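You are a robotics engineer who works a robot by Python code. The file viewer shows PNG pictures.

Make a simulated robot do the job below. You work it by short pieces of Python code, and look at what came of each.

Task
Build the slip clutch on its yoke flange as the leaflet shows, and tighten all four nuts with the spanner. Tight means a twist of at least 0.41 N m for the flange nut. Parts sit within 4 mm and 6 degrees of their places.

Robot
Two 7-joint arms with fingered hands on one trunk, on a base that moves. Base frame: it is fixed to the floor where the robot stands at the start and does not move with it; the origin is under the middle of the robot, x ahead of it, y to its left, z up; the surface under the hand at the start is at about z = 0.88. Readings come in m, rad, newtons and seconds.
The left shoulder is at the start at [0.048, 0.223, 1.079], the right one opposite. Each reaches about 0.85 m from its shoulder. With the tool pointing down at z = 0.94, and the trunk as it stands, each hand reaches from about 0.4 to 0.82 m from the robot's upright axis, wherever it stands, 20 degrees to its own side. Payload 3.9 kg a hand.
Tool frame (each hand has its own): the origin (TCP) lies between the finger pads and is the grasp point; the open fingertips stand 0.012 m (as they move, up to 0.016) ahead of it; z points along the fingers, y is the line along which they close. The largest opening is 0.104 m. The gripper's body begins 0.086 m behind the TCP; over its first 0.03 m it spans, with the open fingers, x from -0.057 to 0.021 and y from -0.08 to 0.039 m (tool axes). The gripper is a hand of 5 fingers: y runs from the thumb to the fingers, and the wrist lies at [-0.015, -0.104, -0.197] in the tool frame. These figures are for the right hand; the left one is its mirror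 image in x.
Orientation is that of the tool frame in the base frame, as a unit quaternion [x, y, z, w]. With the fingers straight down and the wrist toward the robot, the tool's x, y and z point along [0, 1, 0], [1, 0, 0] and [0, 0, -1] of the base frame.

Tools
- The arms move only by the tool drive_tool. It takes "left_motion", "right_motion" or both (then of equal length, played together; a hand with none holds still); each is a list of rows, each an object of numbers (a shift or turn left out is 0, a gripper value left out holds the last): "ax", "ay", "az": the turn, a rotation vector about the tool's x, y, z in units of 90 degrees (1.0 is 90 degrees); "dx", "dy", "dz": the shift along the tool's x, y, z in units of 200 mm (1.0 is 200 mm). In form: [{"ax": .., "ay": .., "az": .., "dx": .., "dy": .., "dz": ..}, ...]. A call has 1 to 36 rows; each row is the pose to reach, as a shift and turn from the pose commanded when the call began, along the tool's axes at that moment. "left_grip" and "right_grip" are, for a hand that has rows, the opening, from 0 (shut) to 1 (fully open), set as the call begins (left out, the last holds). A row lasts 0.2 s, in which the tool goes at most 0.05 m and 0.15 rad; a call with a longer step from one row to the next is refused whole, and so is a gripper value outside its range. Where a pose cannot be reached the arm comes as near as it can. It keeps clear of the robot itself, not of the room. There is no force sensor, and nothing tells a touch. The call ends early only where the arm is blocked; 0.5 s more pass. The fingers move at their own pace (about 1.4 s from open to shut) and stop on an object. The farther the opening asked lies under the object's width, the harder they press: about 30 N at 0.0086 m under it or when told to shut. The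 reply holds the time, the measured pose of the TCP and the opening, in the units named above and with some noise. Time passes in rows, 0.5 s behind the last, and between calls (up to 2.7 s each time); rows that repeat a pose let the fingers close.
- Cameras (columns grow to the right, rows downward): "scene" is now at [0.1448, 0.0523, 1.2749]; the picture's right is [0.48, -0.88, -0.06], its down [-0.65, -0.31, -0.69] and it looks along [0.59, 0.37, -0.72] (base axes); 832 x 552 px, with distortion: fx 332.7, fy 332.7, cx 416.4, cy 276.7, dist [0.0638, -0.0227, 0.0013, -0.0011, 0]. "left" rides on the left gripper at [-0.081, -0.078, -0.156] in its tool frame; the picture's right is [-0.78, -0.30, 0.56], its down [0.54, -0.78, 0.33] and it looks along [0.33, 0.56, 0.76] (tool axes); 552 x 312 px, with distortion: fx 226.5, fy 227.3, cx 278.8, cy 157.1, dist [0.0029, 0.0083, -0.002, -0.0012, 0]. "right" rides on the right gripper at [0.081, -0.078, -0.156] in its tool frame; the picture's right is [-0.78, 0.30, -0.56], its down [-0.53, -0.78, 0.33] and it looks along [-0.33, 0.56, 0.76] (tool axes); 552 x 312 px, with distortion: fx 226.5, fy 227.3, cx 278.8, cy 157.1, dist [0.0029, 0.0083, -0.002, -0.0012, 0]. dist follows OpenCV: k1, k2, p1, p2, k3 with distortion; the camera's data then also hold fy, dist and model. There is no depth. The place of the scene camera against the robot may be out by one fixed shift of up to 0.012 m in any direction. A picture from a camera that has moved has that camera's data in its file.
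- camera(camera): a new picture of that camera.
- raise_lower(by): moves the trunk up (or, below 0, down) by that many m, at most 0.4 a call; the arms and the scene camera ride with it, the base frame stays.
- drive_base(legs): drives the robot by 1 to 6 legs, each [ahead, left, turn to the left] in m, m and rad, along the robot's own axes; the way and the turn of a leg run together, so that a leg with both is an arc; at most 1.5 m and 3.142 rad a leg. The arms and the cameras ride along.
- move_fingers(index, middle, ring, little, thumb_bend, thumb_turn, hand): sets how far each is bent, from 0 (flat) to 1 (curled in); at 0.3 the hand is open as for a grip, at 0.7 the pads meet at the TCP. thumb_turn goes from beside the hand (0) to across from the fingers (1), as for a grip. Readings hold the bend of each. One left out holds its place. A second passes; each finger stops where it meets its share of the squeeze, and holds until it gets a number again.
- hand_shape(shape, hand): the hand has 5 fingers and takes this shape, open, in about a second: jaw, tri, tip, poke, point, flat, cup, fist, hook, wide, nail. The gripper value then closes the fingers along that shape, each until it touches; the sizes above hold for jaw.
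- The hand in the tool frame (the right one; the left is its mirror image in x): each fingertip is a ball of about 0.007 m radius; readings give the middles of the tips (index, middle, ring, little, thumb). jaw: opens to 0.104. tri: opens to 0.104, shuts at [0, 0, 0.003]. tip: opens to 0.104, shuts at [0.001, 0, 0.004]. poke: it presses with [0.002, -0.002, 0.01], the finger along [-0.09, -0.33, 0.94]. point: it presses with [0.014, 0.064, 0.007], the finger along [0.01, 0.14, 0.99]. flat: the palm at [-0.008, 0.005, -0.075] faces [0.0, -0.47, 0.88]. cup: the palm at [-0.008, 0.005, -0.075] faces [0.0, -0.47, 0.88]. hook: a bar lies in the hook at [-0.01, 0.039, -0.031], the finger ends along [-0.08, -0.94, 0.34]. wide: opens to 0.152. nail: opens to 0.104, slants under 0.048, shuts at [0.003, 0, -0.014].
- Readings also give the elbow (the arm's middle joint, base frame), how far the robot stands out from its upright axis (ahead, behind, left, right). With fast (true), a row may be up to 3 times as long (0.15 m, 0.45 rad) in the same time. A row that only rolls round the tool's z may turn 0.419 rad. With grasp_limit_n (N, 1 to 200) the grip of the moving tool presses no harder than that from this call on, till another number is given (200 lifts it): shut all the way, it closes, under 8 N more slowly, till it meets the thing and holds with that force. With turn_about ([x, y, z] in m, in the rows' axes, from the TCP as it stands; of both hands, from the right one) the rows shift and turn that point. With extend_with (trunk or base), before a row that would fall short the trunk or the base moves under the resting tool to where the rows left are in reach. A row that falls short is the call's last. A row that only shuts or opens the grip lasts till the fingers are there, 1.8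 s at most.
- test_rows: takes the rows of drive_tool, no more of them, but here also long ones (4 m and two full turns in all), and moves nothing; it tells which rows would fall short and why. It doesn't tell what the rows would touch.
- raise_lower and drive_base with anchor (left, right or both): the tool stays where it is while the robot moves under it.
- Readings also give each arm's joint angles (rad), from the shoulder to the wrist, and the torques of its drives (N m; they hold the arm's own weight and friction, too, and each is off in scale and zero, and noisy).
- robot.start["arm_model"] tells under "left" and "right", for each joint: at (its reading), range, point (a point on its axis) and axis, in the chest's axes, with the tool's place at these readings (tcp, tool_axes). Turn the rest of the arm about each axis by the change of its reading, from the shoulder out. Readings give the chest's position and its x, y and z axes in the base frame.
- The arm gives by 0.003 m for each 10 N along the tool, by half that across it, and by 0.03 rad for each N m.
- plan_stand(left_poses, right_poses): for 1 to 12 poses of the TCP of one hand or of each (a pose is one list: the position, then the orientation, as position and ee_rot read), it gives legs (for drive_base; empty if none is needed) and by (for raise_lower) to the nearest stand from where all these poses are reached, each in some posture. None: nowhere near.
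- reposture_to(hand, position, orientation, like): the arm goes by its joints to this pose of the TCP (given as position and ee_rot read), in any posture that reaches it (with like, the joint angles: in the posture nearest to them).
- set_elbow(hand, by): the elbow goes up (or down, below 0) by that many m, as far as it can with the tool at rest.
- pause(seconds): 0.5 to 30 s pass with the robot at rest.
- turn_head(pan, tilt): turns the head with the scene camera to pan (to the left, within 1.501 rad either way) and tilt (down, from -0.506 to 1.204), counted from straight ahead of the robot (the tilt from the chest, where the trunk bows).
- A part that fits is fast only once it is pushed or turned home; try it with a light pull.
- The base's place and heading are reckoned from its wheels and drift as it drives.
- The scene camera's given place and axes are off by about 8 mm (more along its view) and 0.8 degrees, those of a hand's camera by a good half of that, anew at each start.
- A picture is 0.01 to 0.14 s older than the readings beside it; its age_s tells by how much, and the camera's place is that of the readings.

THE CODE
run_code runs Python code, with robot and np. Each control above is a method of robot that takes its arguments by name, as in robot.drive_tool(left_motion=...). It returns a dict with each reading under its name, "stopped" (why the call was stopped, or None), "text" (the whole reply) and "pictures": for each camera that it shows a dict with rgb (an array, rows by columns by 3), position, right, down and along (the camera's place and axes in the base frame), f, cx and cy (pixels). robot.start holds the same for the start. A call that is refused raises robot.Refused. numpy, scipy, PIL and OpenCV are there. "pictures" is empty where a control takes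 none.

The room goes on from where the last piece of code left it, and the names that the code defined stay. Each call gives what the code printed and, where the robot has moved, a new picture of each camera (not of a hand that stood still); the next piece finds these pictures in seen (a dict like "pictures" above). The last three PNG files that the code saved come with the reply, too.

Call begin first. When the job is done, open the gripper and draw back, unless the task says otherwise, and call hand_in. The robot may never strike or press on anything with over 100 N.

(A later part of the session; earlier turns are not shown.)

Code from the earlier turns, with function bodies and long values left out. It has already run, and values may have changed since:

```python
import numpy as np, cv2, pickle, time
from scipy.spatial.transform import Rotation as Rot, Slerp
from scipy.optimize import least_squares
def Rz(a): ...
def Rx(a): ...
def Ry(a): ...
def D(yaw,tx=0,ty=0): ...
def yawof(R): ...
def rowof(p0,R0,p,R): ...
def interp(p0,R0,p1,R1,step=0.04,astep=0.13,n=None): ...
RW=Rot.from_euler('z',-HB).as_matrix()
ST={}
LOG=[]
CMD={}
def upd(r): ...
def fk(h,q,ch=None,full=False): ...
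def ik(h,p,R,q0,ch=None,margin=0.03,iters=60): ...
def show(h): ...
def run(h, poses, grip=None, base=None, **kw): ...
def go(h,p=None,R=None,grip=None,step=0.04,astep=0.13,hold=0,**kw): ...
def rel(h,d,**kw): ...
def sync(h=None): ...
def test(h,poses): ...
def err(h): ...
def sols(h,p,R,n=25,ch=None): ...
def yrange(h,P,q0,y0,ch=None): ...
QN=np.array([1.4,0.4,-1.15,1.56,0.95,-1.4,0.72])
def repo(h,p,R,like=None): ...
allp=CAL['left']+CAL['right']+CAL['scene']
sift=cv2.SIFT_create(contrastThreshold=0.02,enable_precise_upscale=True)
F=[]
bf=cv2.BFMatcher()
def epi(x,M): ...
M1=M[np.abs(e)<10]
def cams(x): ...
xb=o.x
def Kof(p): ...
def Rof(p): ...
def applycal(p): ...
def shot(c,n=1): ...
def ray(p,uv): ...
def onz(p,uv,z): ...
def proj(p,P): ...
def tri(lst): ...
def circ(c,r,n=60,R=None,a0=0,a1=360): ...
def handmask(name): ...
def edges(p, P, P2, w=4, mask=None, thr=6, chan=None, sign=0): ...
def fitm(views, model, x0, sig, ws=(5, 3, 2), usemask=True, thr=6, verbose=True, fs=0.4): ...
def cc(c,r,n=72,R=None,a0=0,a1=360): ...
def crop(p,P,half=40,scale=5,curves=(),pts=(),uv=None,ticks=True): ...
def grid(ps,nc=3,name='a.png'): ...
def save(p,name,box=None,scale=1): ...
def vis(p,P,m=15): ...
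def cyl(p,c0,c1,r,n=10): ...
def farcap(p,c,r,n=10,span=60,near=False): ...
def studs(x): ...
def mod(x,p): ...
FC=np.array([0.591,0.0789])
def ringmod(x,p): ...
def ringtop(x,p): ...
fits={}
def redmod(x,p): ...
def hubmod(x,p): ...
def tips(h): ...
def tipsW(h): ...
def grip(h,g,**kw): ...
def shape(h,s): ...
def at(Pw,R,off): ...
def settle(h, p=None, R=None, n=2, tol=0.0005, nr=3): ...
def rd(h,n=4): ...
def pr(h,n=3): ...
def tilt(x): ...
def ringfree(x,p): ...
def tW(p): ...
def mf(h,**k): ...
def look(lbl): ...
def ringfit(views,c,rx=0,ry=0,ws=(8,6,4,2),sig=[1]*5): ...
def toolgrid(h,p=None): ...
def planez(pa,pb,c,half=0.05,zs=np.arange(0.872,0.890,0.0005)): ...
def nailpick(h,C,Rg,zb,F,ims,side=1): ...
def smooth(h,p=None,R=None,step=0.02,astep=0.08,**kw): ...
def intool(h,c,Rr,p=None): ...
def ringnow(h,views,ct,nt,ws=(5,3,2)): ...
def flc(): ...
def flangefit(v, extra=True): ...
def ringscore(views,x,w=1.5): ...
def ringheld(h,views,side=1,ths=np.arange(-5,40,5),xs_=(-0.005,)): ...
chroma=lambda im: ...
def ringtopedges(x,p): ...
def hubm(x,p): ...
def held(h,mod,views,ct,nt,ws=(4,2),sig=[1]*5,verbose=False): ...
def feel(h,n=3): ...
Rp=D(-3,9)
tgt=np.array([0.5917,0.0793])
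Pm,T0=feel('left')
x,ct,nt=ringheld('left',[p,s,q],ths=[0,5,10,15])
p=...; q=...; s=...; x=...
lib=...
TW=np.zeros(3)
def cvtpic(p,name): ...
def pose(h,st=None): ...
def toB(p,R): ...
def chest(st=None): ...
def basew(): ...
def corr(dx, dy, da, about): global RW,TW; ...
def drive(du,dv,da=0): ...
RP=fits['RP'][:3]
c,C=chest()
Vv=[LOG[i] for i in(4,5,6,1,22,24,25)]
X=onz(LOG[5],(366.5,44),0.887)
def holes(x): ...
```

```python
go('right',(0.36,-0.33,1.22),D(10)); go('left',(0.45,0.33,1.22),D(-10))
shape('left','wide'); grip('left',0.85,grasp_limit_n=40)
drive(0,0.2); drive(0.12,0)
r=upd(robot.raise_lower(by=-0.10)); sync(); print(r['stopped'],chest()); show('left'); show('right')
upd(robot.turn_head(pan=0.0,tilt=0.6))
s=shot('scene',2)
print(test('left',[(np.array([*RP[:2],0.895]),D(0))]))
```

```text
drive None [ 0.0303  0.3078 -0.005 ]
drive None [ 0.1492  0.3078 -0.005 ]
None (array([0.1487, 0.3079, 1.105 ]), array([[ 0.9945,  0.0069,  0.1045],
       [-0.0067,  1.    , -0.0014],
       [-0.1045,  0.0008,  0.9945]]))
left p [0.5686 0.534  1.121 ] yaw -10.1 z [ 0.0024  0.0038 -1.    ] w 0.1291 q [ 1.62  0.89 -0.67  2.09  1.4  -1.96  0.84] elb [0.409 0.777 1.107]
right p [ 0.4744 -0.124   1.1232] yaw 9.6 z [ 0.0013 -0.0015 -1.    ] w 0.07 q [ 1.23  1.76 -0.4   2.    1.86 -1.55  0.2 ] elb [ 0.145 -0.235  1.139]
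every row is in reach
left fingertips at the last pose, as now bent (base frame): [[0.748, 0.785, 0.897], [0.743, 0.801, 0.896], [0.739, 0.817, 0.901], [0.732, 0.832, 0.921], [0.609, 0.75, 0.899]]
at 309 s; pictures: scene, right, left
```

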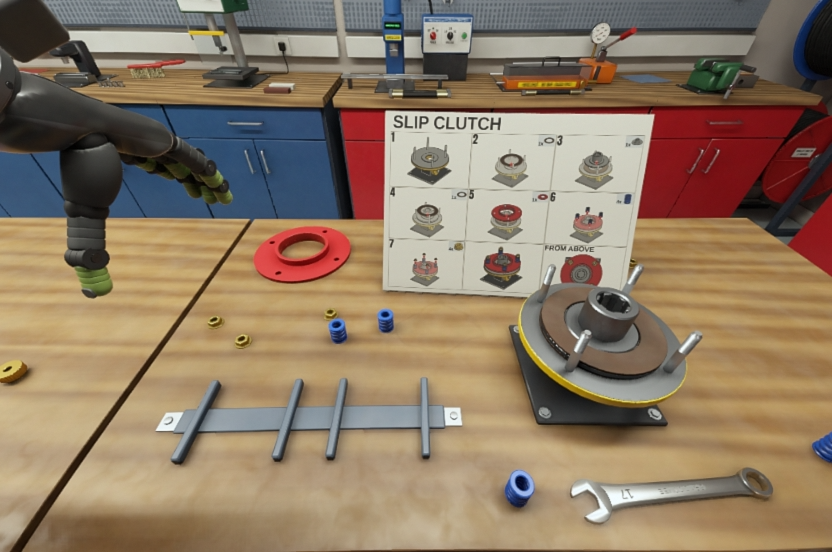

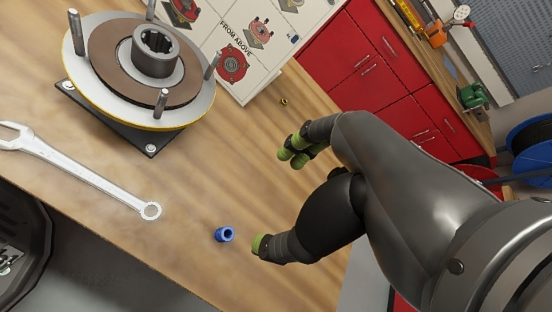

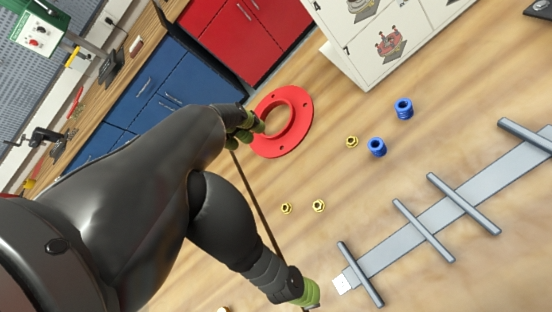

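```python
# landmark base from the survey views
from collections import defaultdict
e=epi(xb,M1); G=M1[np.abs(e)<0.6]
par={}
def find(a):
    while par.setdefault(a,a)!=a: par[a]=par[par[a]]; a=par[a]
    return a
for m in G: par[find((int(m[0]),int(m[6])))]=find((int(m[1]),int(m[7])))
tr=defaultdict(list)
for a in list(par): tr[find(a)].append(a)
LM=[];LD=[]
for t in tr.values():
    if len(t)<3 or len(set(i for i,_ in t))<len(t): continue
    ps=np.array([allp[i]['position'] for i,_ in t])
    if np.ptp(ps,axis=0).max()<0.15: continue
    X,e_=tri([(allp[i],F[i][0][k]) for i,k in t])
    if np.abs(e_).max()<1.0 and 0.3<X[0]<3.5:
        for i,k in t: LM.append(X); LD.append(F[i][2][k])
LM=np.array(LM); LD=np.array(LD); print(len(LM),(LM[:,0]<1).sum())
def reloc(views,apply=True):
    ob=[]
    for p in views:
        g=cv2.cvtColor(p['rgb'],cv2.COLOR_RGB2GRAY); k,d=sift.detectAndCompute(g,None if p['name']=='scene' else handmask(p['name'])); d=np.sqrt(d/d.sum(1,keepdims=True)).astype(np.float32)
        mm=[m for m in bf.match(d,LD) if m.distance<0.35]
        uv=np.array([k[m.queryIdx].pt for m in mm]); X=LM[[m.trainIdx for m in mm]]; ok=np.linalg.norm(proj(p,X)-uv,axis=1)<20; ob.append((p,X[ok],uv[ok]))
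    ab=np.array([*FC,0])
    def res(x):
        Rc=Rot.from_euler('z',x[2]).as_matrix(); return np.concatenate([(proj(p,(X-ab-[x[0],x[1],0])@Rc+ab)-uv).ravel() for p,X,uv in ob])
    x=np.zeros(3)
    for fs in(4,1.5,0.6): x=least_squares(res,x,loss='cauchy',f_scale=fs,x_scale=0.01).x
    print('reloc mm',x[:2]*1000,'deg',np.degrees(x[2]),[len(o[1]) for o in ob],np.median(np.abs(res(x))))
    if apply: corr(x[0],x[1],x[2],FC)
    return x
vs=[shot('left',2),shot('right',2),shot('scene',2)]
for v in vs: reloc([v],False)
reloc(vs)
print([(flangefit(shot(c,2))*1000).round(1) for c in('right','scene')])
go('left',(0.72,0.60,1.04),D(10)); pa=shot('left',2)
go('left',(0.82,0.58,1.00),D(0)); pb=shot('left',2)
go('left',(0.86,0.55,0.97),D(10)); pc=shot('left',2); s=shot('scene',2); show('left')
grid([crop(v,RP,hf,sc) for v,hf,sc in((pa,(75,62),4),(pb,(100,83),3),(pc,(120,100),2.5))])
```

```text
3215 2354
reloc mm [-1.0302 -1.5566] deg 0.06050194898887342 [62] 0.3406278150858668
reloc mm [-0.4277 -2.7031] deg 0.06080215535866891 [64] 0.31254975174394417
reloc mm [-0.6298 -0.1328] deg 0.004489384002385464 [299] 0.33067351667088474
reloc mm [-0.5185 -0.7062] deg 0.032041724218163675 [62, 64, 299] 0.4035528462843416
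[array([-1.2,  1.9]), array([-1.1, -0.3])]
left p [0.8611 0.5498 0.9697] yaw 10.3 z [-0.004   0.0045 -1.    ] w 0.1292 q [ 1.57  0.48 -1.06  1.03  0.85 -1.38  0.63] elb [0.49  0.668 1.078]
at 314 s; pictures: scene, left, a.png
```

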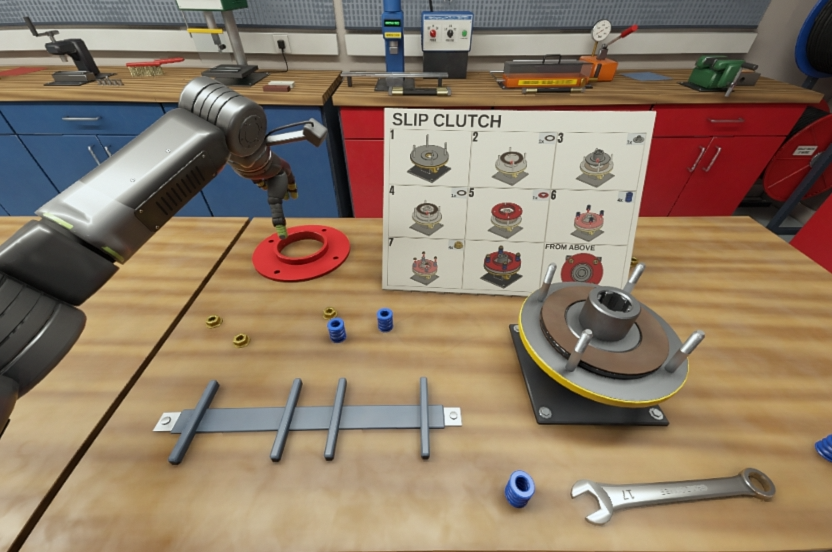

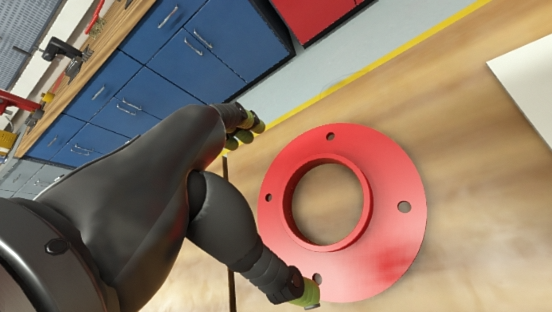

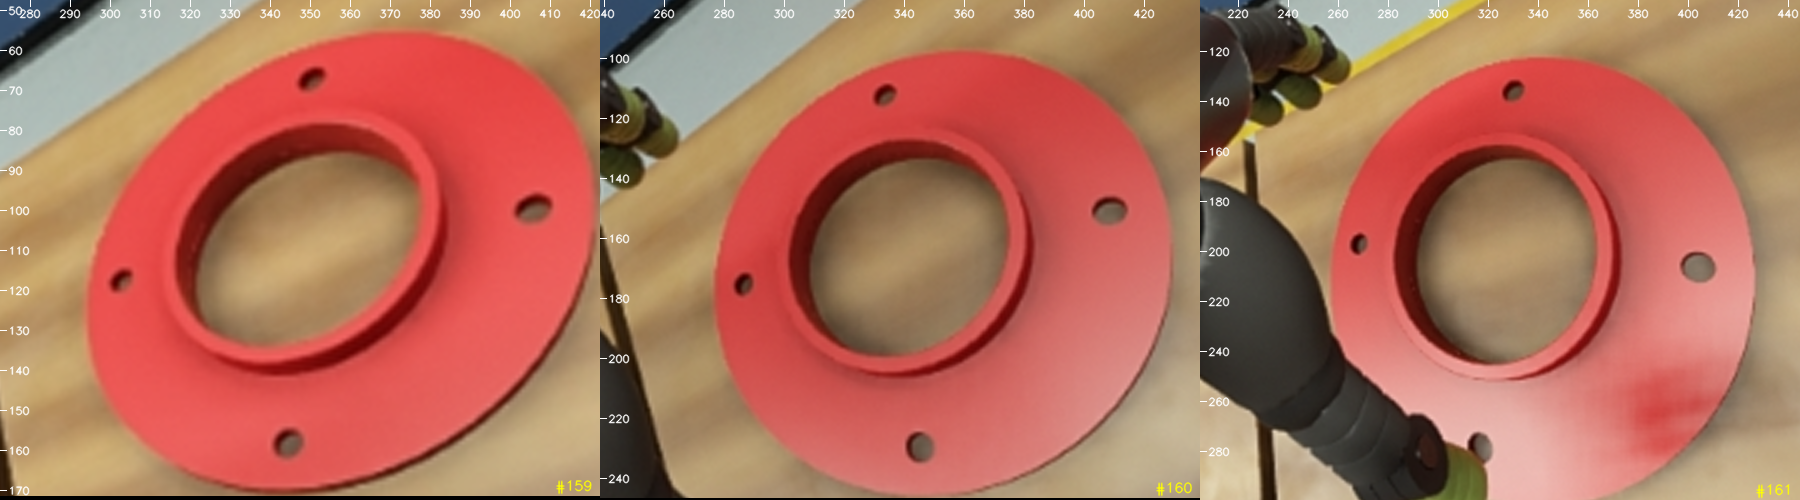

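```python
redc=lambda im:(im[...,0]-im[...,1])
def redfull(x,p):
    c=x[:3]; out=[farcap(p,c,x[3],30,80)]
    out+=[cc(h_,x[6],12) for h_ in holes([x[0],x[1],x[4],x[5],0,x[2]])]
    out+=[farcap(p,c+[0,0,x[7]],x[8],16,60),farcap(p,c+[0,0,x[7]],x[8],16,50,True),farcap(p,c+[0,0,x[7]],x[9],16,50,True),farcap(p,c,x[9],16,50,True),farcap(p,c-[0,0,x[10]],x[8],16,50)]
    return out
xr=fitm([pa,pb,pc,s],redfull,[0.8705,0.545,0.886,0.095,0.0783,-1.1135,0.0055,0.012,0.046,0.051,0.006],[1]*11,ws=(3,2,1.5))
grid([crop(v,RP,hf,sc,[np.vstack([c[0] for c in redfull(xr,v)])]) for v,hf,sc in((pa,(75,62),4),(pb,(100,83),3),(s,(60,50),5))])
```

```text
fit [ 0.8681  0.5446  0.8887  0.0945  0.0777 -1.1129  0.0054  0.0133  0.0459  0.0514  0.0068] n 576 med 0.30 in 0.97
at 314 s; pictures: a.png
```

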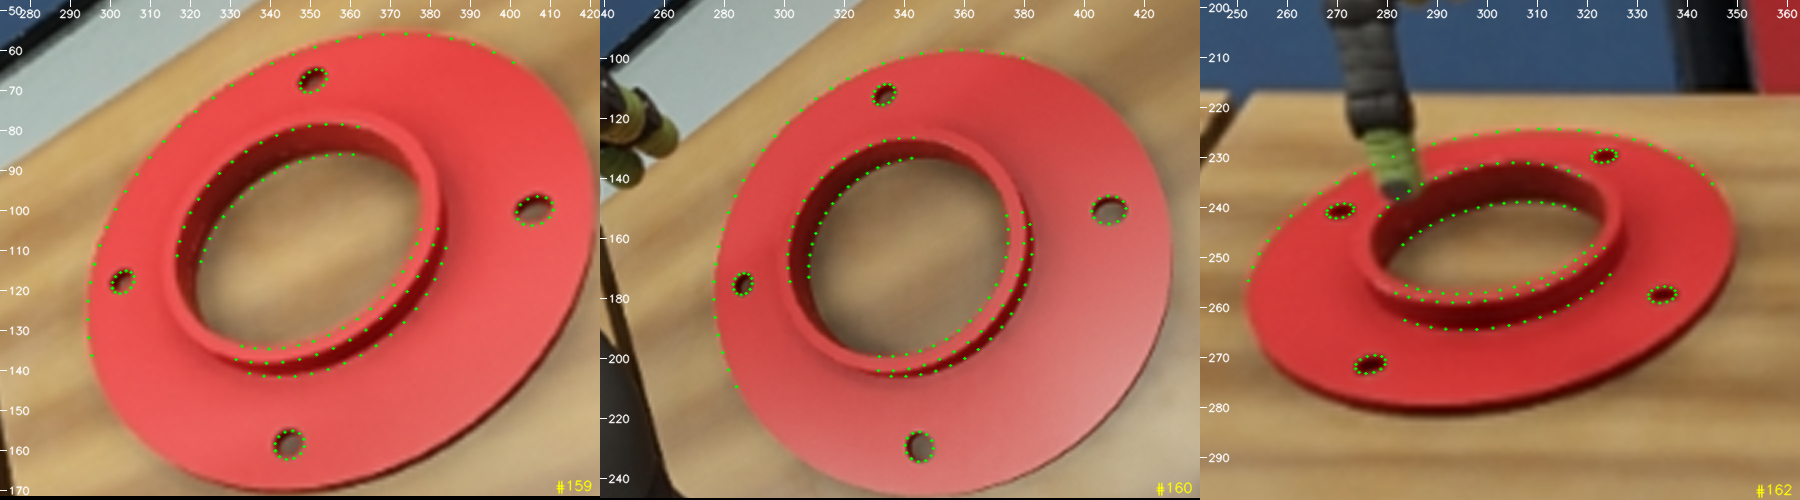

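```python
def plate(x,p,R=None):
    # x: centre of top face, tilt x, tilt y, hole angle/100
    R=tilt(x[3:5]); c=x[:3]; n=R[:,2]; out=[]
    v=c-p['position']; a=np.degrees(np.arctan2(v[1],v[0]))
    out.append(cc(c,0.095,40,R,a-85,a+85)); out.append(cc(c-n*0.0065,0.095,24,R,a+120,a+240))
    for k in range(4):
        t=np.radians(x[5]*100+90*k); out.append(cc(c+R@[0.0783*np.cos(t),0.0783*np.sin(t),0],0.0054,12,R))
    out+=[cc(c+n*0.0134,0.0462,16,R,a-50,a+50),cc(c+n*0.0134,0.0462,16,R,a+130,a+230)]
    return out
xp=fitm([pb,pc],plate,[0.8695,0.545,0.887,0,0,-1.113],[1,1,1e-5,1e-5,1e-5,1],ws=(3,2))
Rg=D(8.7,-1.0,0); print(Rg[:,1])
grip('left',0.78)
Pg=at([*xp[:2],0.9005],Rg,[0.005,0,0])
go('left',Pg+[0,0,0.03],Rg,step=0.02); settle('left',Pg+[0,0,0.03],Rg); pr('left')
go('left',CMD['left'][0]-[0,0,0.028],step=0.007); settle('left',Pg,Rg); pr('left'); P0,T0=feel('left')
p0=shot('left',2)
grip('left',0.58,grasp_limit_n=40,hold=5); pr('left'); print(tips('left')[3]); P,T=feel('left'); print((T-T0).round(1))
p1=shot('left',2); xp=fitm([p1],plate,xp,[1,1,1e-5,1e-5,1e-5,1],ws=(4,2))
smooth('left',CMD['left'][0]+[0,0,0.012],step=0.003); pr('left'); P,T=feel('left'); print((T-T0).round(1))
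p=shot('left',2); s=shot('scene',2); x=fitm([p,s],plate,xp+[0,0,0.008,0,0,0],[1]*6,ws=(5,3,2))
grid([crop(v,RP,hf,sc,[np.vstack([c[0] for c in plate(y,v)])],tW(v) if v is not s else []) for v,y,hf,sc in((p0,xp,(120,100),2.5),(p,x,(120,100),2.5),(s,x,(60,50),5))])
```

```text
fit [ 0.8687  0.5451  0.887  -0.     -0.     -1.113 ] n 243 med 0.29 in 0.89
[0.9883 0.1512 0.0175]
left p [0.8704 0.5404 0.9295] yaw 8.5 z [ 0.0197 -0.0014] w 0.1174 tips [[-5.9, 66.3, -1.3], [10.6, 66.0, 0.0], [26.8, 67.5, -3.8], [0.2, -66.0, -1.6]] err [-0.2  0.6 -2. ]
left p [0.8693 0.5403 0.9001] yaw 8.9 z [0.019  0.0087] w 0.1174 tips [[-5.9, 66.3, -1.3], [10.6, 66.0, 0.0], [26.8, 67.5, -3.8], [0.2, -66.0, -1.6]] err [-0.9  1.  -2.2]
left p [0.8694 0.5407 0.9005] yaw 8.6 z [0.019  0.0086] w 0.0956 tips [[-5.8, 53.7, 3.4], [11.4, 53.4, 3.9], [28.0, 48.8, -0.4], [-0.4, -56.6, 1.7]] err [-0.8  1.4 -1.8]
[ 0.0419  0.0491 -0.0153]
[-2.8  1.4 -1.2 -0.9  0.1 -0.6 -0. ]
fit [ 0.8691  0.5437  0.887   0.     -0.     -1.1136] n 75 med 0.21 in 0.95
left p [0.8698 0.54   0.9137] yaw 9.0 z [0.0105 0.0092] w 0.0878 tips [[-5.8, 52.4, 3.6], [10.9, 50.9, 4.4], [27.9, 51.4, 1.4], [0.2, -52.1, 2.7]] err [-0.4  0.6 -0.6]
[-1.   0.3 -0.1  0.6  0.1  0.1 -0.1]
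fit [ 0.8682  0.5457  0.8878 -0.      0.0018 -1.1117] n 207 med 0.16 in 0.92
at 324 s; pictures: scene, left, a.png
```

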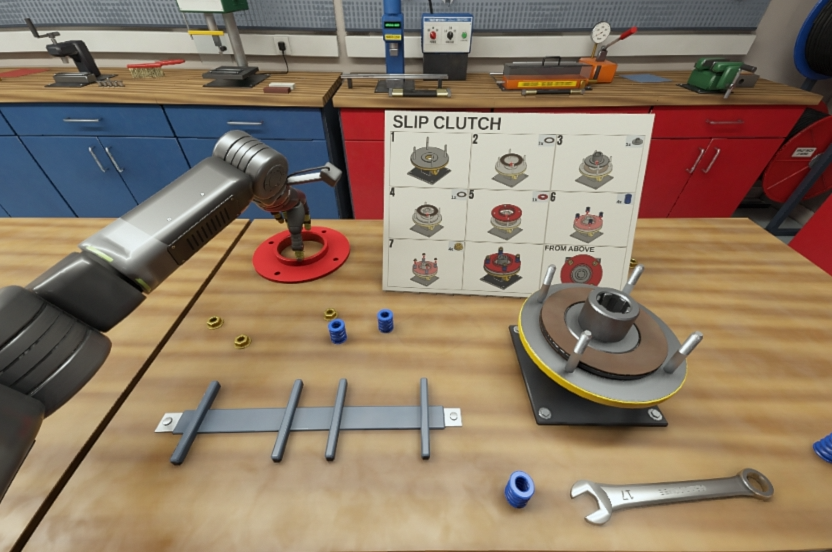

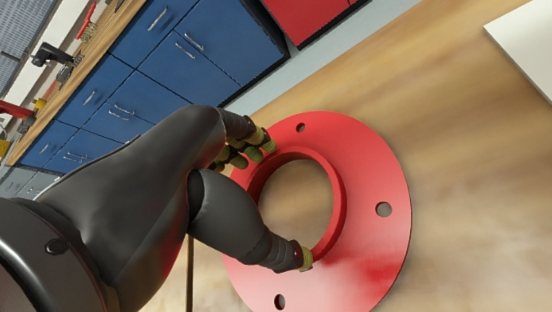

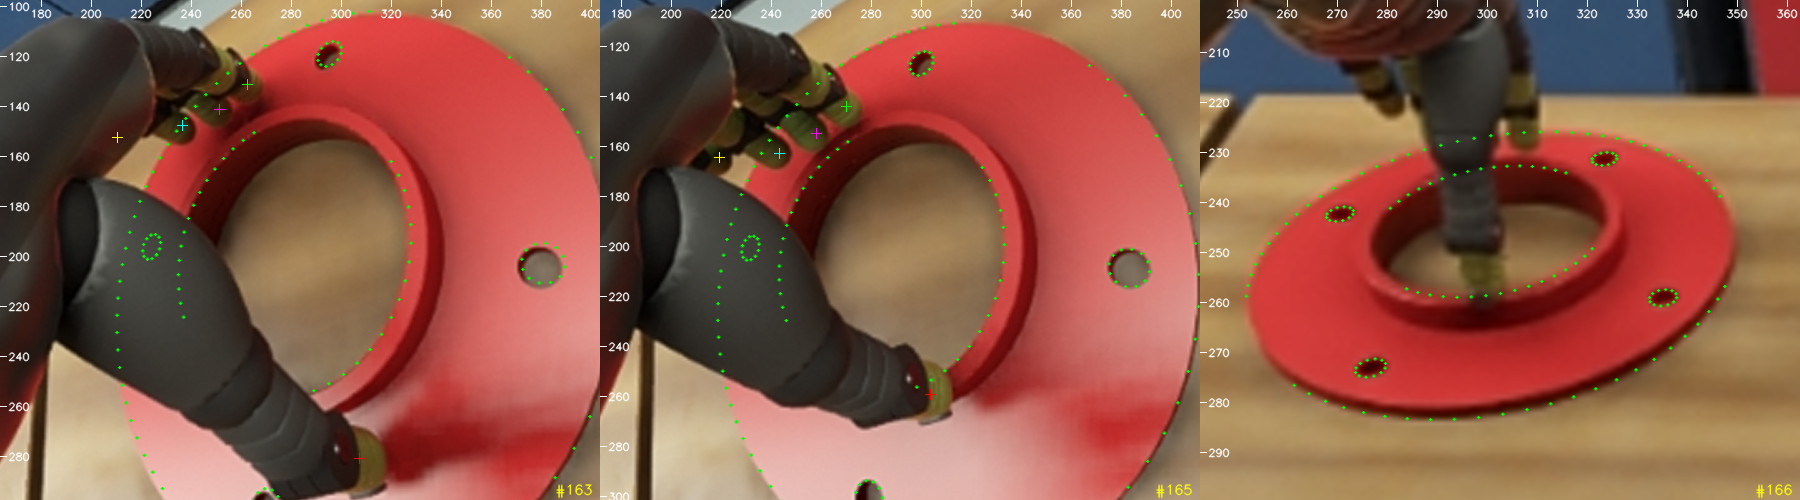

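```python
grip('left',0.78,hold=2)
p=shot('left',2); xp=fitm([p],plate,xp,[1,1,1e-5,1e-5,1e-5,1],ws=(4,2))
Rg=D(8.7,-1.0,-2.0); print(Rg[:,0],Rg[:,1])
Pg=at([*xp[:2],0.9000],Rg,[0.005,0,0])
go('left',CMD['left'][0]+Pg-pose('left')[0],Rg,step=0.006); settle('left',Pg,Rg); grip('left',0.735,hold=2); pr('left'); P0,T0=feel('left')
for i in range(8):
    rel('left',[0,0,-0.001]); P,T=feel('left'); print('cmd %.4f z %.4f'%(CMD['left'][0][2],P[2]),(T-T0).round(1))
    if T[0]-T0[0]<-2.5: break
pr('left'); print(tipsW('left')[:,2])
p0=shot('left',2)
grip('left',0.56,grasp_limit_n=40,hold=5); pr('left'); print(tipsW('left')[:,2]); P,T=feel('left'); print((T-T0).round(1))
p1=shot('left',2); xp=fitm([p1],plate,xp,[1,1,1e-5,1e-5,1e-5,1],ws=(4,2))
for i in range(8):
    rel('left',[0,0,0.002]); P,T=feel('left',2); print('cmd %.4f z %.4f'%(CMD['left'][0][2],P[2]),(T-T0).round(1),ST['left_width'])
p=shot('left',2); s=shot('scene',2); x=fitm([p,s],plate,xp+[0,0,0.005,0,0,0],[1]*6,ws=(5,3,2))
grid([crop(v,RP,hf,sc,[np.vstack([c[0] for c in plate(y,v)])],tW(v) if v is not s else []) for v,y,hf,sc in((p1,xp,(120,100),2.5),(p,x,(120,100),2.5),(s,x,(60,50),5))])
```

```text
fit [ 0.8684  0.5461  0.887   0.     -0.     -1.1128] n 75 med 0.27 in 0.81
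[-0.1506  0.988  -0.0349] [0.9883 0.1512 0.0175]
left p [0.8697 0.5414 0.9001] yaw 8.9 z [ 0.0254 -0.023 ] w 0.1124 tips [[-6.4, 63.4, -0.1], [11.2, 63.0, 1.8], [27.9, 64.6, -1.6], [0.0, -64.3, -0.9]] err [ 0.5  1.4 -2.1]
cmd 0.9012 z 0.9000 [-0.2  0.3  0.  -0.3  0.1  0.  -0. ]
cmd 0.9002 z 0.8974 [-0.2  0.6  0.1 -0.7  0.1  0.  -0. ]
cmd 0.8992 z 0.8977 [-0.1  0.5 -0.1 -0.2 -0.  -0.   0. ]
cmd 0.8982 z 0.8975 [-0.1 -0.1  0.  -0.3 -0.1 -0.1 -0. ]
cmd 0.8972 z 0.8963 [-0.2 -0.5  0.1 -0.5  0.   0.1 -0.1]
cmd 0.8962 z 0.8939 [-1.1 -0.4 -0.4 -0.9  0.3 -0.4 -0.1]
cmd 0.8952 z 0.8963 [-3.8  0.2 -1.3 -1.7  0.1 -0.4 -0.1]
left p [0.8679 0.5411 0.8963] yaw 8.8 z [ 0.0152 -0.0265] w 0.1125 tips [[-5.7, 58.7, 2.4], [10.5, 61.8, 0.2], [27.5, 63.2, -1.9], [0.1, -56.8, 0.2]] err [-1.2  1.2  1.1]
[0.8947 0.8965 0.8981 0.9163 0.8955]
left p [0.8675 0.5413 0.8984] yaw 8.7 z [ 0.0152 -0.0266] w 0.0949 tips [[-7.0, 57.1, 2.4], [11.1, 56.5, 2.2], [28.2, 51.9, -0.3], [0.3, -54.6, 2.7]] err [-1.6  1.3  3.2]
[0.8968 0.8965 0.8985 0.9131 0.8951]
[-5.6  0.9 -2.2 -1.9  0.1 -0.5 -0.1]
fit [ 0.8686  0.5462  0.887   0.     -0.     -1.111 ] n 76 med 0.19 in 0.95
cmd 0.8972 z 0.8986 [-3.5  0.4 -1.6 -1.1  0.1 -0.3  0. ] 0.0949
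cmd 0.8992 z 0.8987 [-2.6 -0.4 -0.9 -1.1  0.  -0.2  0. ] 0.0949
cmd 0.9012 z 0.8988 [-0.6  0.  -0.2 -0.5  0.  -0.1 -0. ] 0.0949
cmd 0.9032 z 0.8989 [ 2.6  0.1  1.   0.  -0.3  0.8  0.1] 0.0949
cmd 0.9052 z 0.8997 [ 6.1  1.   2.8  0.8 -0.6  0.9  0.1] 0.0953
cmd 0.9072 z 0.8998 [ 8.8  1.1  3.5  1.2 -0.6  1.1  0. ] 0.0954
cmd 0.9092 z 0.9025 [ 9.2 -0.   3.6  0.9 -0.6  1.1  0.1] 0.0954
cmd 0.9112 z 0.9037 [ 9.4  0.   3.9  1.6 -0.6  1.2  0.1] 0.0954
fit [ 0.8711  0.5453  0.8906  0.0083 -0.0276 -1.1063] n 209 med 0.18 in 0.90
at 340 s; pictures: scene, left, a.png
```

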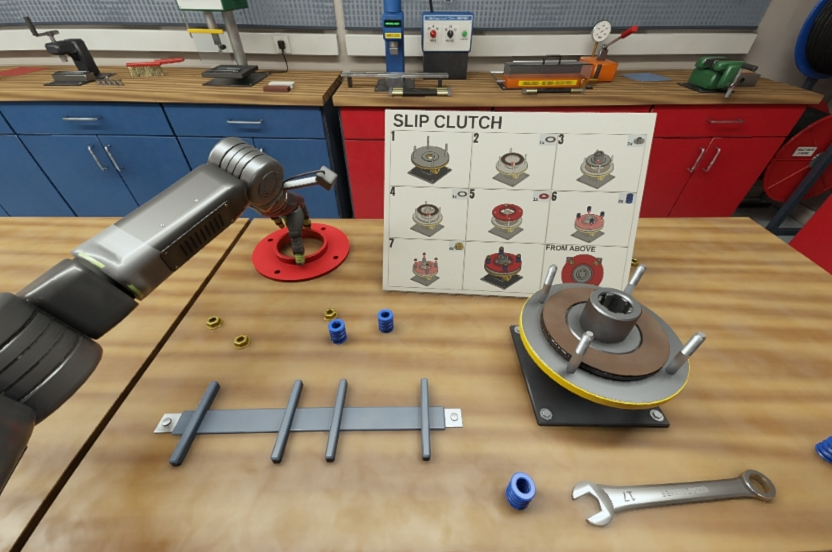

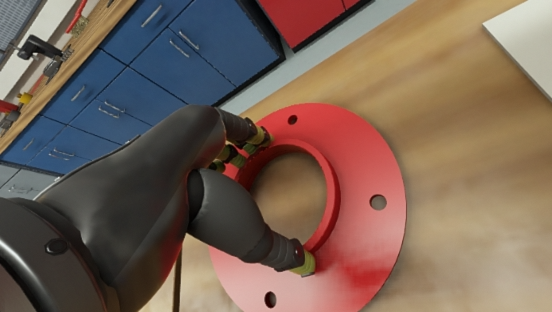

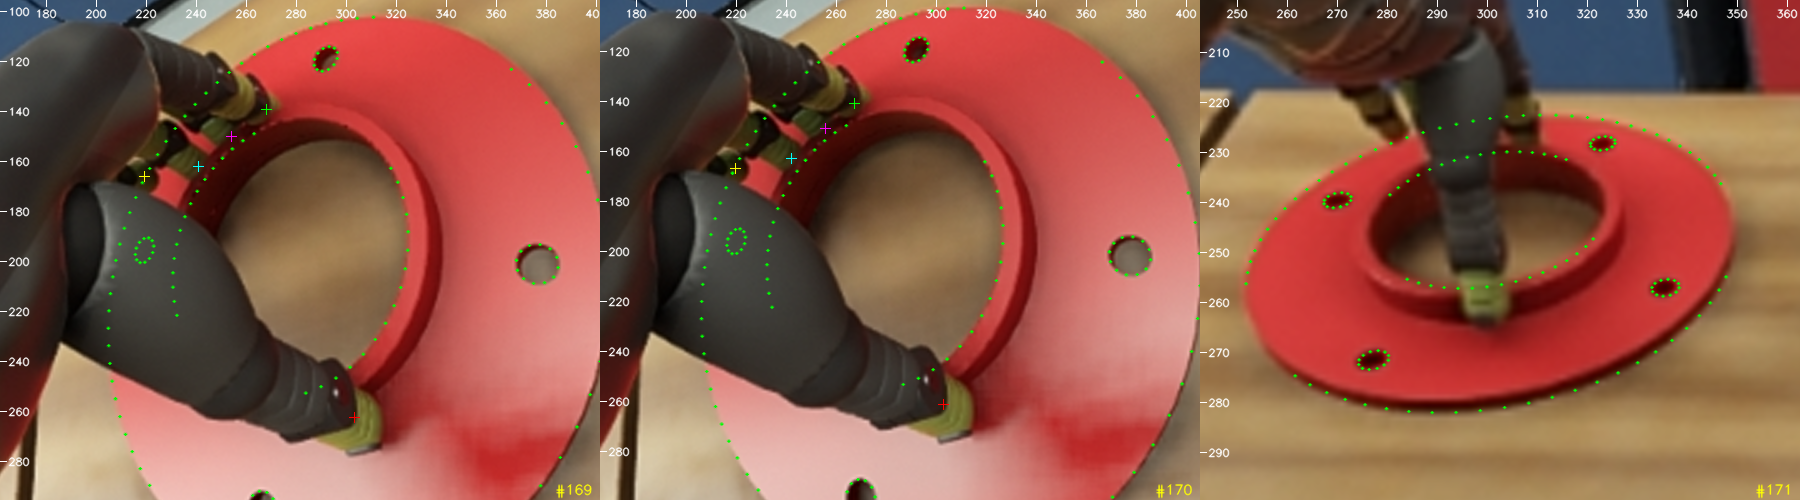

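```python
def heldp(views,ct,nt,da,ws=(4,2),sig=[1]*6):
    P,R=views[0]['tp'],views[0]['tR']; n=R@nt; c=P+R@ct
    x=fitm(views,plate,[*c,-n[1],n[0],(yawof(R)+da)/100],sig,ws=ws,verbose=False); ct,nt=intool('left',x[:3],tilt(x[3:5]),views[0]); da=x[5]*100-yawof(R)
    print('plate',x,'ct',(ct*1000).round(1),'nt',nt[:2].round(3),'da %.2f'%da); return x,ct,nt,da
ct,nt=intool('left',x[:3],tilt(x[3:5]),p); da=x[5]*100-yawof(p['tR'])
smooth('left',CMD['left'][0]+[0,0,0.008],step=0.003)
def lookp():
    global p,s,x,ct,nt,da
    p=shot('left',2); s=shot('scene',2); x,ct,nt,da=heldp([p,s],ct,nt,da)
lookp(); robot.pause(seconds=10); lookp()
c0,R0=CMD['left']
run('left',[(c0+[0,0,0.012],R0),(c0+[0,0,0.012],R0),(c0,R0),(c0,R0),(c0+[0,0.015,0.005],R0),(c0+[-0.015,0.015,0.005],R0),(c0,R0)])
lookp(); robot.pause(seconds=10); lookp(); pr('left')
```

```text
plate [ 0.8703  0.5462  0.8993  0.0267 -0.0633 -1.1118] ct [ 6.5  2.4 16.9] nt [-0.045 -0.051] da -120.09
plate [ 0.8701  0.5472  0.895   0.0539 -0.0953 -1.108 ] ct [ 7.6  2.4 21.1] nt [-0.066 -0.087] da -119.71
plate [ 0.8699  0.5475  0.8915  0.0172 -0.0551 -1.1024] ct [ 8.1  2.7 24.6] nt [-0.034 -0.041] da -119.15
plate [ 0.87    0.5473  0.8875 -0.0006  0.0017 -1.1041] ct [ 8.   2.7 28.7] nt [-0.025  0.018] da -119.31
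left p [0.868  0.5397 0.9163] yaw 8.9 z [ 0.0198 -0.0226] w 0.0861 tips [[-5.6, 50.0, 4.1], [10.7, 48.5, 4.2], [26.8, 50.1, 0.4], [-0.4, -49.6, 3.7]] err [-1.1 -0.3 -2.9]
at 363 s; pictures: scene, left
```

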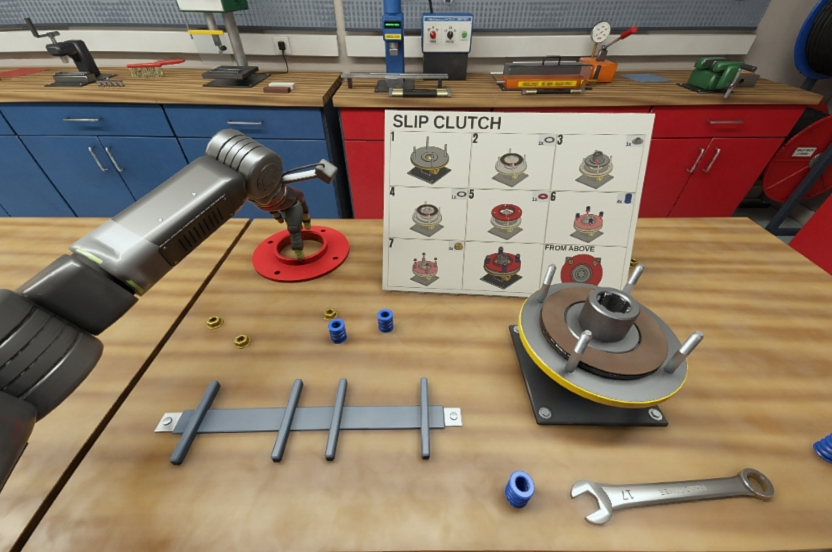

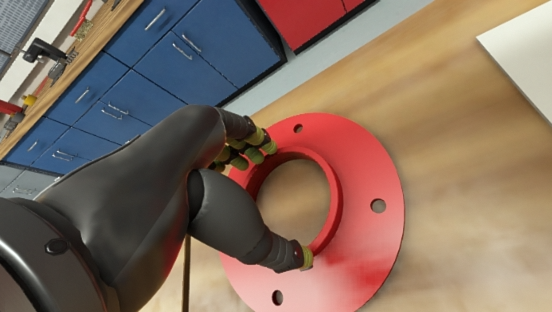

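```python
grip('left',0.78,hold=2)
s=shot('scene',2)
for a,b in(((211,383),(178,459)),((299,381),(277,456)),((343,379),(330,455)),((424,379),(426,454))): print(onz(s,a,0.893),onz(s,b,0.893))
for k,uv,z in(('nut1',(214,322),.886),('nut2',(241,340),.886),('nut3',(331,313),.886),('spr3',(336,323),.91),('spr4',(385,313),.91),('spr1',(520,478),.91)): print(k,onz(s,uv,z))
print(test('left',[(np.array([0.87,0.55,0.935]),D(8.7)),(np.array([0.70,0.56,0.935]),D(-3)),(np.array([0.53,0.525,0.935]),D(-14.4)),(np.array([0.53,0.525,0.91]),D(-14.4))]))
q=np.array(ST['left_joint angles'])
for P,y in(((0.70,0.56,0.935),-3),((0.6,0.54,0.935),-10),((0.53,0.525,0.935),-14),((0.53,0.525,0.91),-14)):
    q,e=ik('left',np.array(P),D(y),q); print(q.round(2),e,fk('left',q,None,True)[2][3])
c,C=chest()
for ub,zb in((0.03,1.185),(0.03,1.105),(0.08,1.185)):
  for nm,Pc in(('rack',(0.525,0,0.912)),('lift',(0.525,0,1.07)),('fl',(0.591,0,1.07)),('seat',(0.591,0,1.0))):
    ch=(np.array([ub-0.018*(zb>1.15),0,zb]),Ry(1.8 if zb>1.15 else 6))
    q,e=ik('left',np.array(Pc)+[0,0.049,0],D(-90),QN,ch,iters=200); print(ub,zb,nm,q.round(2),round(e,4),fk('left',q,ch,True)[2][3].round(2))
```

```text
[0.5606 0.5828 0.893 ] [0.4669 0.574  0.893 ]
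[0.5622 0.4678 0.893 ] [0.4682 0.4661 0.893 ]
[0.5648 0.4091 0.893 ] [0.4685 0.4068 0.893 ]
[0.5649 0.2984 0.893 ] [0.4693 0.2976 0.893 ]
nut1 [0.6742 0.634  0.886 ]
nut2 [0.6377 0.5773 0.886 ]
nut3 [0.6936 0.4524 0.886 ]
spr3 [0.6504 0.4324 0.91  ]
spr4 [0.6715 0.359  0.91  ]
spr1 [0.4405 0.2008 0.91  ]
every row is in reach
left fingertips at the last pose, as now bent (base frame): [[0.425, 0.652, 0.909], [0.425, 0.669, 0.908], [0.425, 0.685, 0.912], [0.421, 0.701, 0.932], [0.293, 0.653, 0.911]]
[ 1.31  0.94 -0.99  1.86  0.99 -1.42  0.75] 6.520632113662249e-05 [0.3899 0.7815 1.0386]
[ 1.24  1.13 -0.94  2.24  1.08 -1.43  0.84] 1.0872497439785025e-06 [0.3394 0.8155 1.0468]
[ 1.21  1.24 -0.91  2.47  1.12 -1.43  0.93] 4.0333304280804534e-05 [0.3082 0.8312 1.0579]
[ 1.14  1.25 -0.95  2.48  1.03 -1.37  0.94] 3.153149480747089e-06 [0.3017 0.8326 1.0514]
0.03 1.185 rack [ 1.19  0.51 -1.16  1.45  1.63 -1.23 -0.78] 0.0002 [0.33 0.36 1.07]
0.03 1.185 lift [ 1.43  0.47 -1.02  1.44  1.73 -1.49 -0.62] 0.0 [0.35 0.35 1.14]
0.03 1.185 fl [ 1.49  0.32 -1.02  1.06  1.71 -1.54 -0.84] 0.0 [0.37 0.31 1.16]
0.03 1.185 seat [ 1.38  0.35 -1.07  1.1   1.69 -1.43 -0.89] 0.0 [0.36 0.32 1.13]
0.03 1.105 rack [ 1.36  0.53 -1.07  1.56  1.66 -1.37 -0.63] 0.0 [0.35 0.37 1.02]
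0.03 1.105 lift [ 1.63  0.43 -0.93  1.42  1.78 -1.62 -0.52] 0.0 [0.37 0.34 1.1 ]
0.03 1.105 fl [ 1.69  0.3  -0.95  1.05  1.74 -1.66 -0.75] 0.0002 [0.39 0.3  1.12]
0.03 1.105 seat [ 1.56  0.35 -1.    1.16  1.71 -1.55 -0.77] 0.0002 [0.38 0.32 1.08]
0.08 1.185 rack [ 1.15  0.6  -1.18  1.68  1.59 -1.19 -0.64] 0.0 [0.36 0.39 1.07]
0.08 1.185 lift [ 1.4   0.55 -1.01  1.68  1.74 -1.46 -0.47] 0.0002 [0.39 0.38 1.14]
0.08 1.185 fl [ 1.44  0.44 -1.02  1.36  1.73 -1.5  -0.67] 0.0 [0.4  0.34 1.15]
0.08 1.185 seat [ 1.33  0.47 -1.08  1.39  1.69 -1.39 -0.73] 0.0001 [0.39 0.35 1.11]
at 365 s; pictures: scene, left
```

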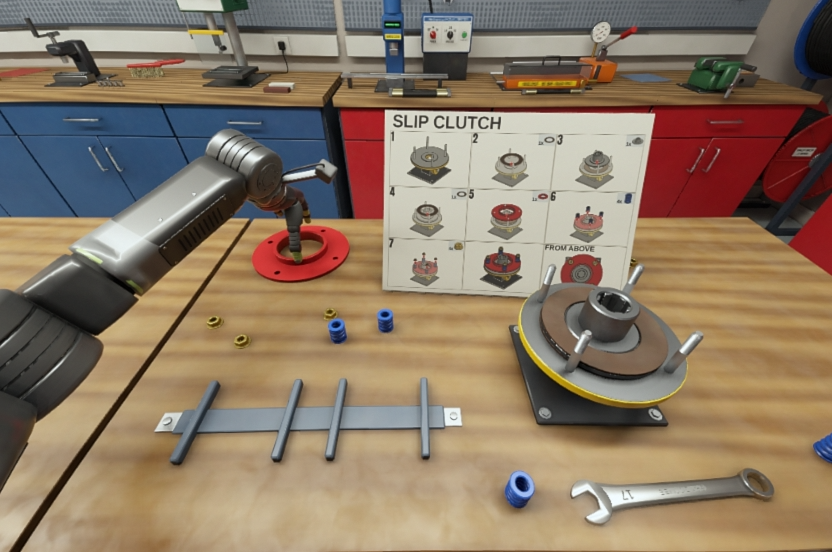

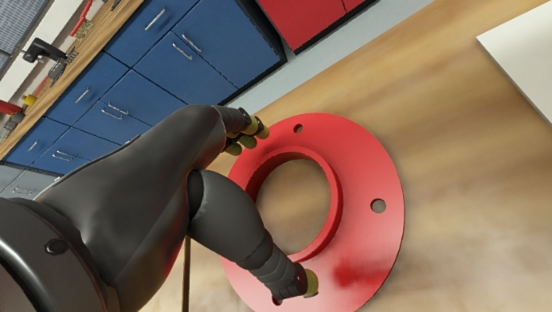

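```python
rel('left',[0,0,0.04],step=0.02); drive(-0.025,0)
Rg=D(9.5,-1.0,-2.0)
go('left',at([0.87,0.547,0.93],Rg,[0.005,0,0]),Rg)
p=shot('left',2); xp=fitm([p],plate,[0.87,0.5473,0.887,0,0,-1.104],[1,1,1e-5,1e-5,1e-5,1],ws=(5,3,2))
Pg=at([*xp[:2],0.8995],Rg,[0.005,0,0])
go('left',CMD['left'][0]+Pg-pose('left')[0],Rg,step=0.008); settle('left',Pg,Rg); grip('left',0.735,hold=2); pr('left'); P0,T0=feel('left')
for i in range(8):
    rel('left',[0,0,-0.001]); P,T=feel('left'); print('cmd %.4f z %.4f'%(CMD['left'][0][2],P[2]),(T-T0).round(1))
    if T[0]-T0[0]<-2.5: break
grip('left',0.56,grasp_limit_n=40,hold=4); pr('left'); print(tipsW('left')[:,2])
p1=shot('left',2); xp=fitm([p1],plate,xp,[1,1,1e-5,1e-5,1e-5,1],ws=(4,2))
c0,R0=CMD['left']; dyaw=45.5-(xp[5]*100+180); print('turn',dyaw)
R1_=Rz(dyaw)@R0; off=R0.T@(np.array([*xp[:2],c0[2]])-c0)
sm=lambda t:np.clip(t,0,1)**2*(3-2*np.clip(t,0,1))
ps=[]
for i in range(1,25):
    a=sm((i-3)/16); zz=0.048*sm(i/8)-0.031*sm((i-17)/7)
    C=np.array([xp[0]+(0.521-xp[0])*a,xp[1]+(0.522-xp[1])*a+0.026*np.sin(np.pi*a**1.4),c0[2]+zz]); R=Rz(dyaw*a)@R0
    ps.append((C-R@off,R))
t=test('left',ps); print(t.split('\n')[0])
if t.startswith('every') and tipsW('left')[4,2]<0.8975:
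    t0=ST['t']; r=run('left',ps); print(ST['t']-t0); pr('left')
    p=shot('left',2); s=shot('scene',2); xp=fitm([p,s],plate,[0.521,0.522,0.9005,0,0,0.455],[1]*6,ws=(8,5,3,2))
    grid([crop(v,xp[:3],hf,sc,[np.vstack([c[0] for c in plate(xp,v)])]) for v,hf,sc in((p,(120,100),2.5),(s,(100,83),3))])
```

```text
drive None [ 0.1216  0.3052 -0.0034]
fit [ 0.869   0.5474  0.887   0.     -0.     -1.1048] n 83 med 0.36 in 0.81
left p [0.8693 0.5418 0.8997] yaw 9.5 z [ 0.0207 -0.0324] w 0.1104 tips [[-5.8, 60.5, 1.3], [9.9, 62.6, 2.4], [26.6, 61.3, -0.6], [-0.1, -60.8, 1.5]] err [ 0.6 -0.1  0.5]
cmd 0.8982 z 0.8997 [ 0.1 -0.1  0.1 -0.3  0.   0.  -0. ]
cmd 0.8972 z 0.8985 [-0.1 -0.   0.1 -0.2 -0.   0.1 -0. ]
cmd 0.8962 z 0.8985 [ 0.3 -0.   0.  -0.3  0.   0.  -0. ]
cmd 0.8952 z 0.8965 [ 0.   0.3  0.2  0.   0.   0.1 -0. ]
cmd 0.8942 z 0.8945 [-0.6  0.4  0.  -0.1 -0.1  0.1  0. ]
cmd 0.8932 z 0.8942 [-1.1 -0.8 -0.2 -0.1  0.2 -0.1  0. ]
cmd 0.8922 z 0.8960 [-3.  -0.2 -0.7 -0.5  0.3 -0.2  0. ]
left p [0.8685 0.5407 0.8993] yaw 9.3 z [ 0.0264 -0.03  ] w 0.0964 tips [[-6.7, 56.7, 1.9], [11.3, 57.7, 4.3], [27.9, 52.6, -0.6], [0.2, -54.9, 2.7]] err [-0.1 -1.2  7.1]
[0.8988 0.8958 0.9001 0.9148 0.8954]
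fit [ 0.8695  0.5466  0.887  -0.     -0.     -1.103 ] n 77 med 0.38 in 0.82
turn -24.20079639469708
every row is in reach
5.7999999999999545
left p [0.5195 0.518  0.9114] yaw -14.6 z [ 0.0097 -0.0335] w 0.0848 tips [[-5.6, 50.3, 4.4], [10.5, 49.0, 4.0], [26.9, 50.1, 0.2], [-0.2, -51.2, 2.8]] err [ 1.1 -0.   2.2]
fit [0.5253 0.5224 0.8954 0.007  0.0539 0.4447] n 89 med 0.64 in 0.52
at 383 s; pictures: scene, right, left, a.png
```

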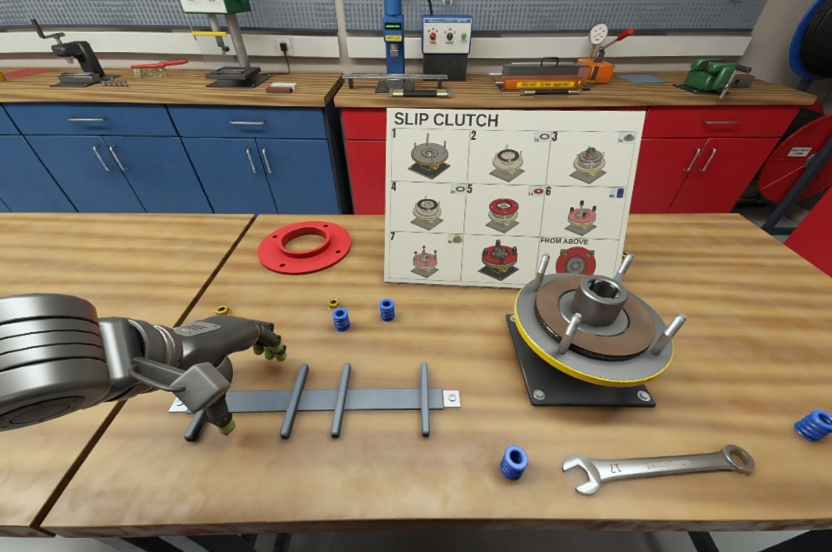

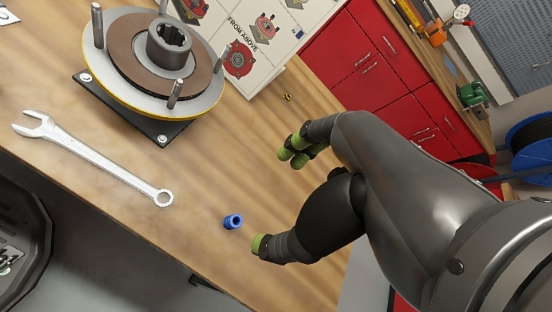

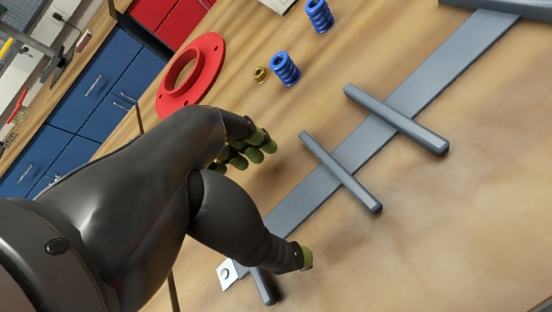

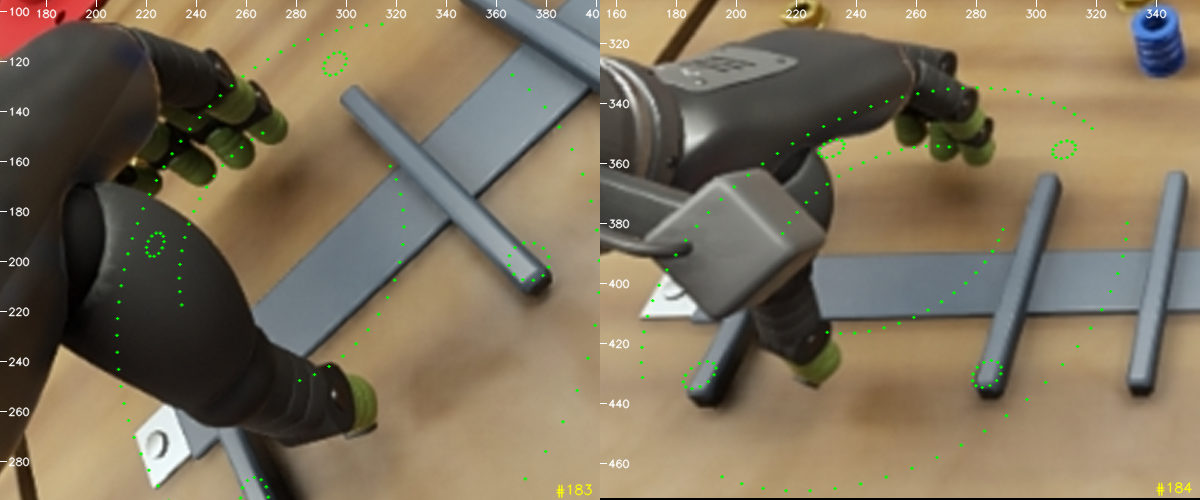

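```python
grip('left',0.78); rel('left',[0,0,0.08],step=0.03)
go('left',(0.62,0.70,1.06),D(20)); pa=shot('left',2)
go('left',(0.62,0.84,1.06),D(-5)); pb=shot('left',2)
go('left',(0.74,0.80,1.04),D(10)); pc=shot('left',2)
go('left',(0.80,0.62,1.0),D(10)); pd=shot('left',2)
upd(robot.turn_head(pan=0.6,tilt=0.6)); s=shot('scene',2)
for c in[(0.70,0.77),(0.80,0.77),(0.85,0.77),(0.78,0.64),(0.62,0.66),(0.6,0.78)]:
    Vv=[p for p in(pa,pb,pc,pd) if all(vis(p,[c[0]+a,c[1]+b,0.88],3) for a in(-.03,.03) for b in(-.03,.03))]
    print(c,[np.round(planez(Vv[i],Vv[j],np.array(c),0.03),4) for i in range(len(Vv)) for j in range(i)])
def ortho(p,u0,u1,v0,v1,z=0.88,res=0.0008):
    U,Vv=np.meshgrid(np.arange(u1,u0,-res),np.arange(v1,v0,-res),indexing='ij')
    uv=proj(p,np.c_[U.ravel(),Vv.ravel(),np.full(U.size,z)]).reshape(*U.shape,2).astype(np.float32)
    im=cv2.remap(p['rgb'],uv[...,0],uv[...,1],cv2.INTER_CUBIC)
    st=0.05 if (u1-u0)>0.15 else 0.01
    for u in np.arange(np.ceil(u0/st)*st,u1,st): Y=int((u1-u)/res); cv2.line(im,(0,Y),(8,Y),(255,255,255)); cv2.putText(im,'%.2f'%u,(10,Y+4),0,0.35,(255,255,255),1,cv2.LINE_AA)
    for v in np.arange(np.ceil(v0/st)*st,v1,st): X=int((v1-v)/res); cv2.line(im,(X,0),(X,8),(255,255,255)); cv2.putText(im,'%.2f'%v,(X-12,20),0,0.35,(255,255,255),1,cv2.LINE_AA)
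    return im
grid([ortho(s,0.4,1.05,0.35,1.05),pb['rgb']],2)
```

```text
(0.7, 0.77) [array([0.8825, 0.9293]), array([0.883 , 0.8018]), array([0.882 , 0.6717])]
(0.8, 0.77) [array([0.88  , 0.9772]), array([0.8855, 0.9485]), array([0.8825, 0.9417])]
(0.85, 0.77) [array([0.88  , 0.9621]), array([0.888 , 0.9486]), array([0.8835, 0.9486])]
(0.78, 0.64) [array([0.883 , 0.9437]), array([0.873 , 0.7861]), array([0.887 , 0.9102])]
(0.62, 0.66) [array([0.882 , 0.9638])]
(0.6, 0.78) []
at 394 s; pictures: scene, left, a.png
```

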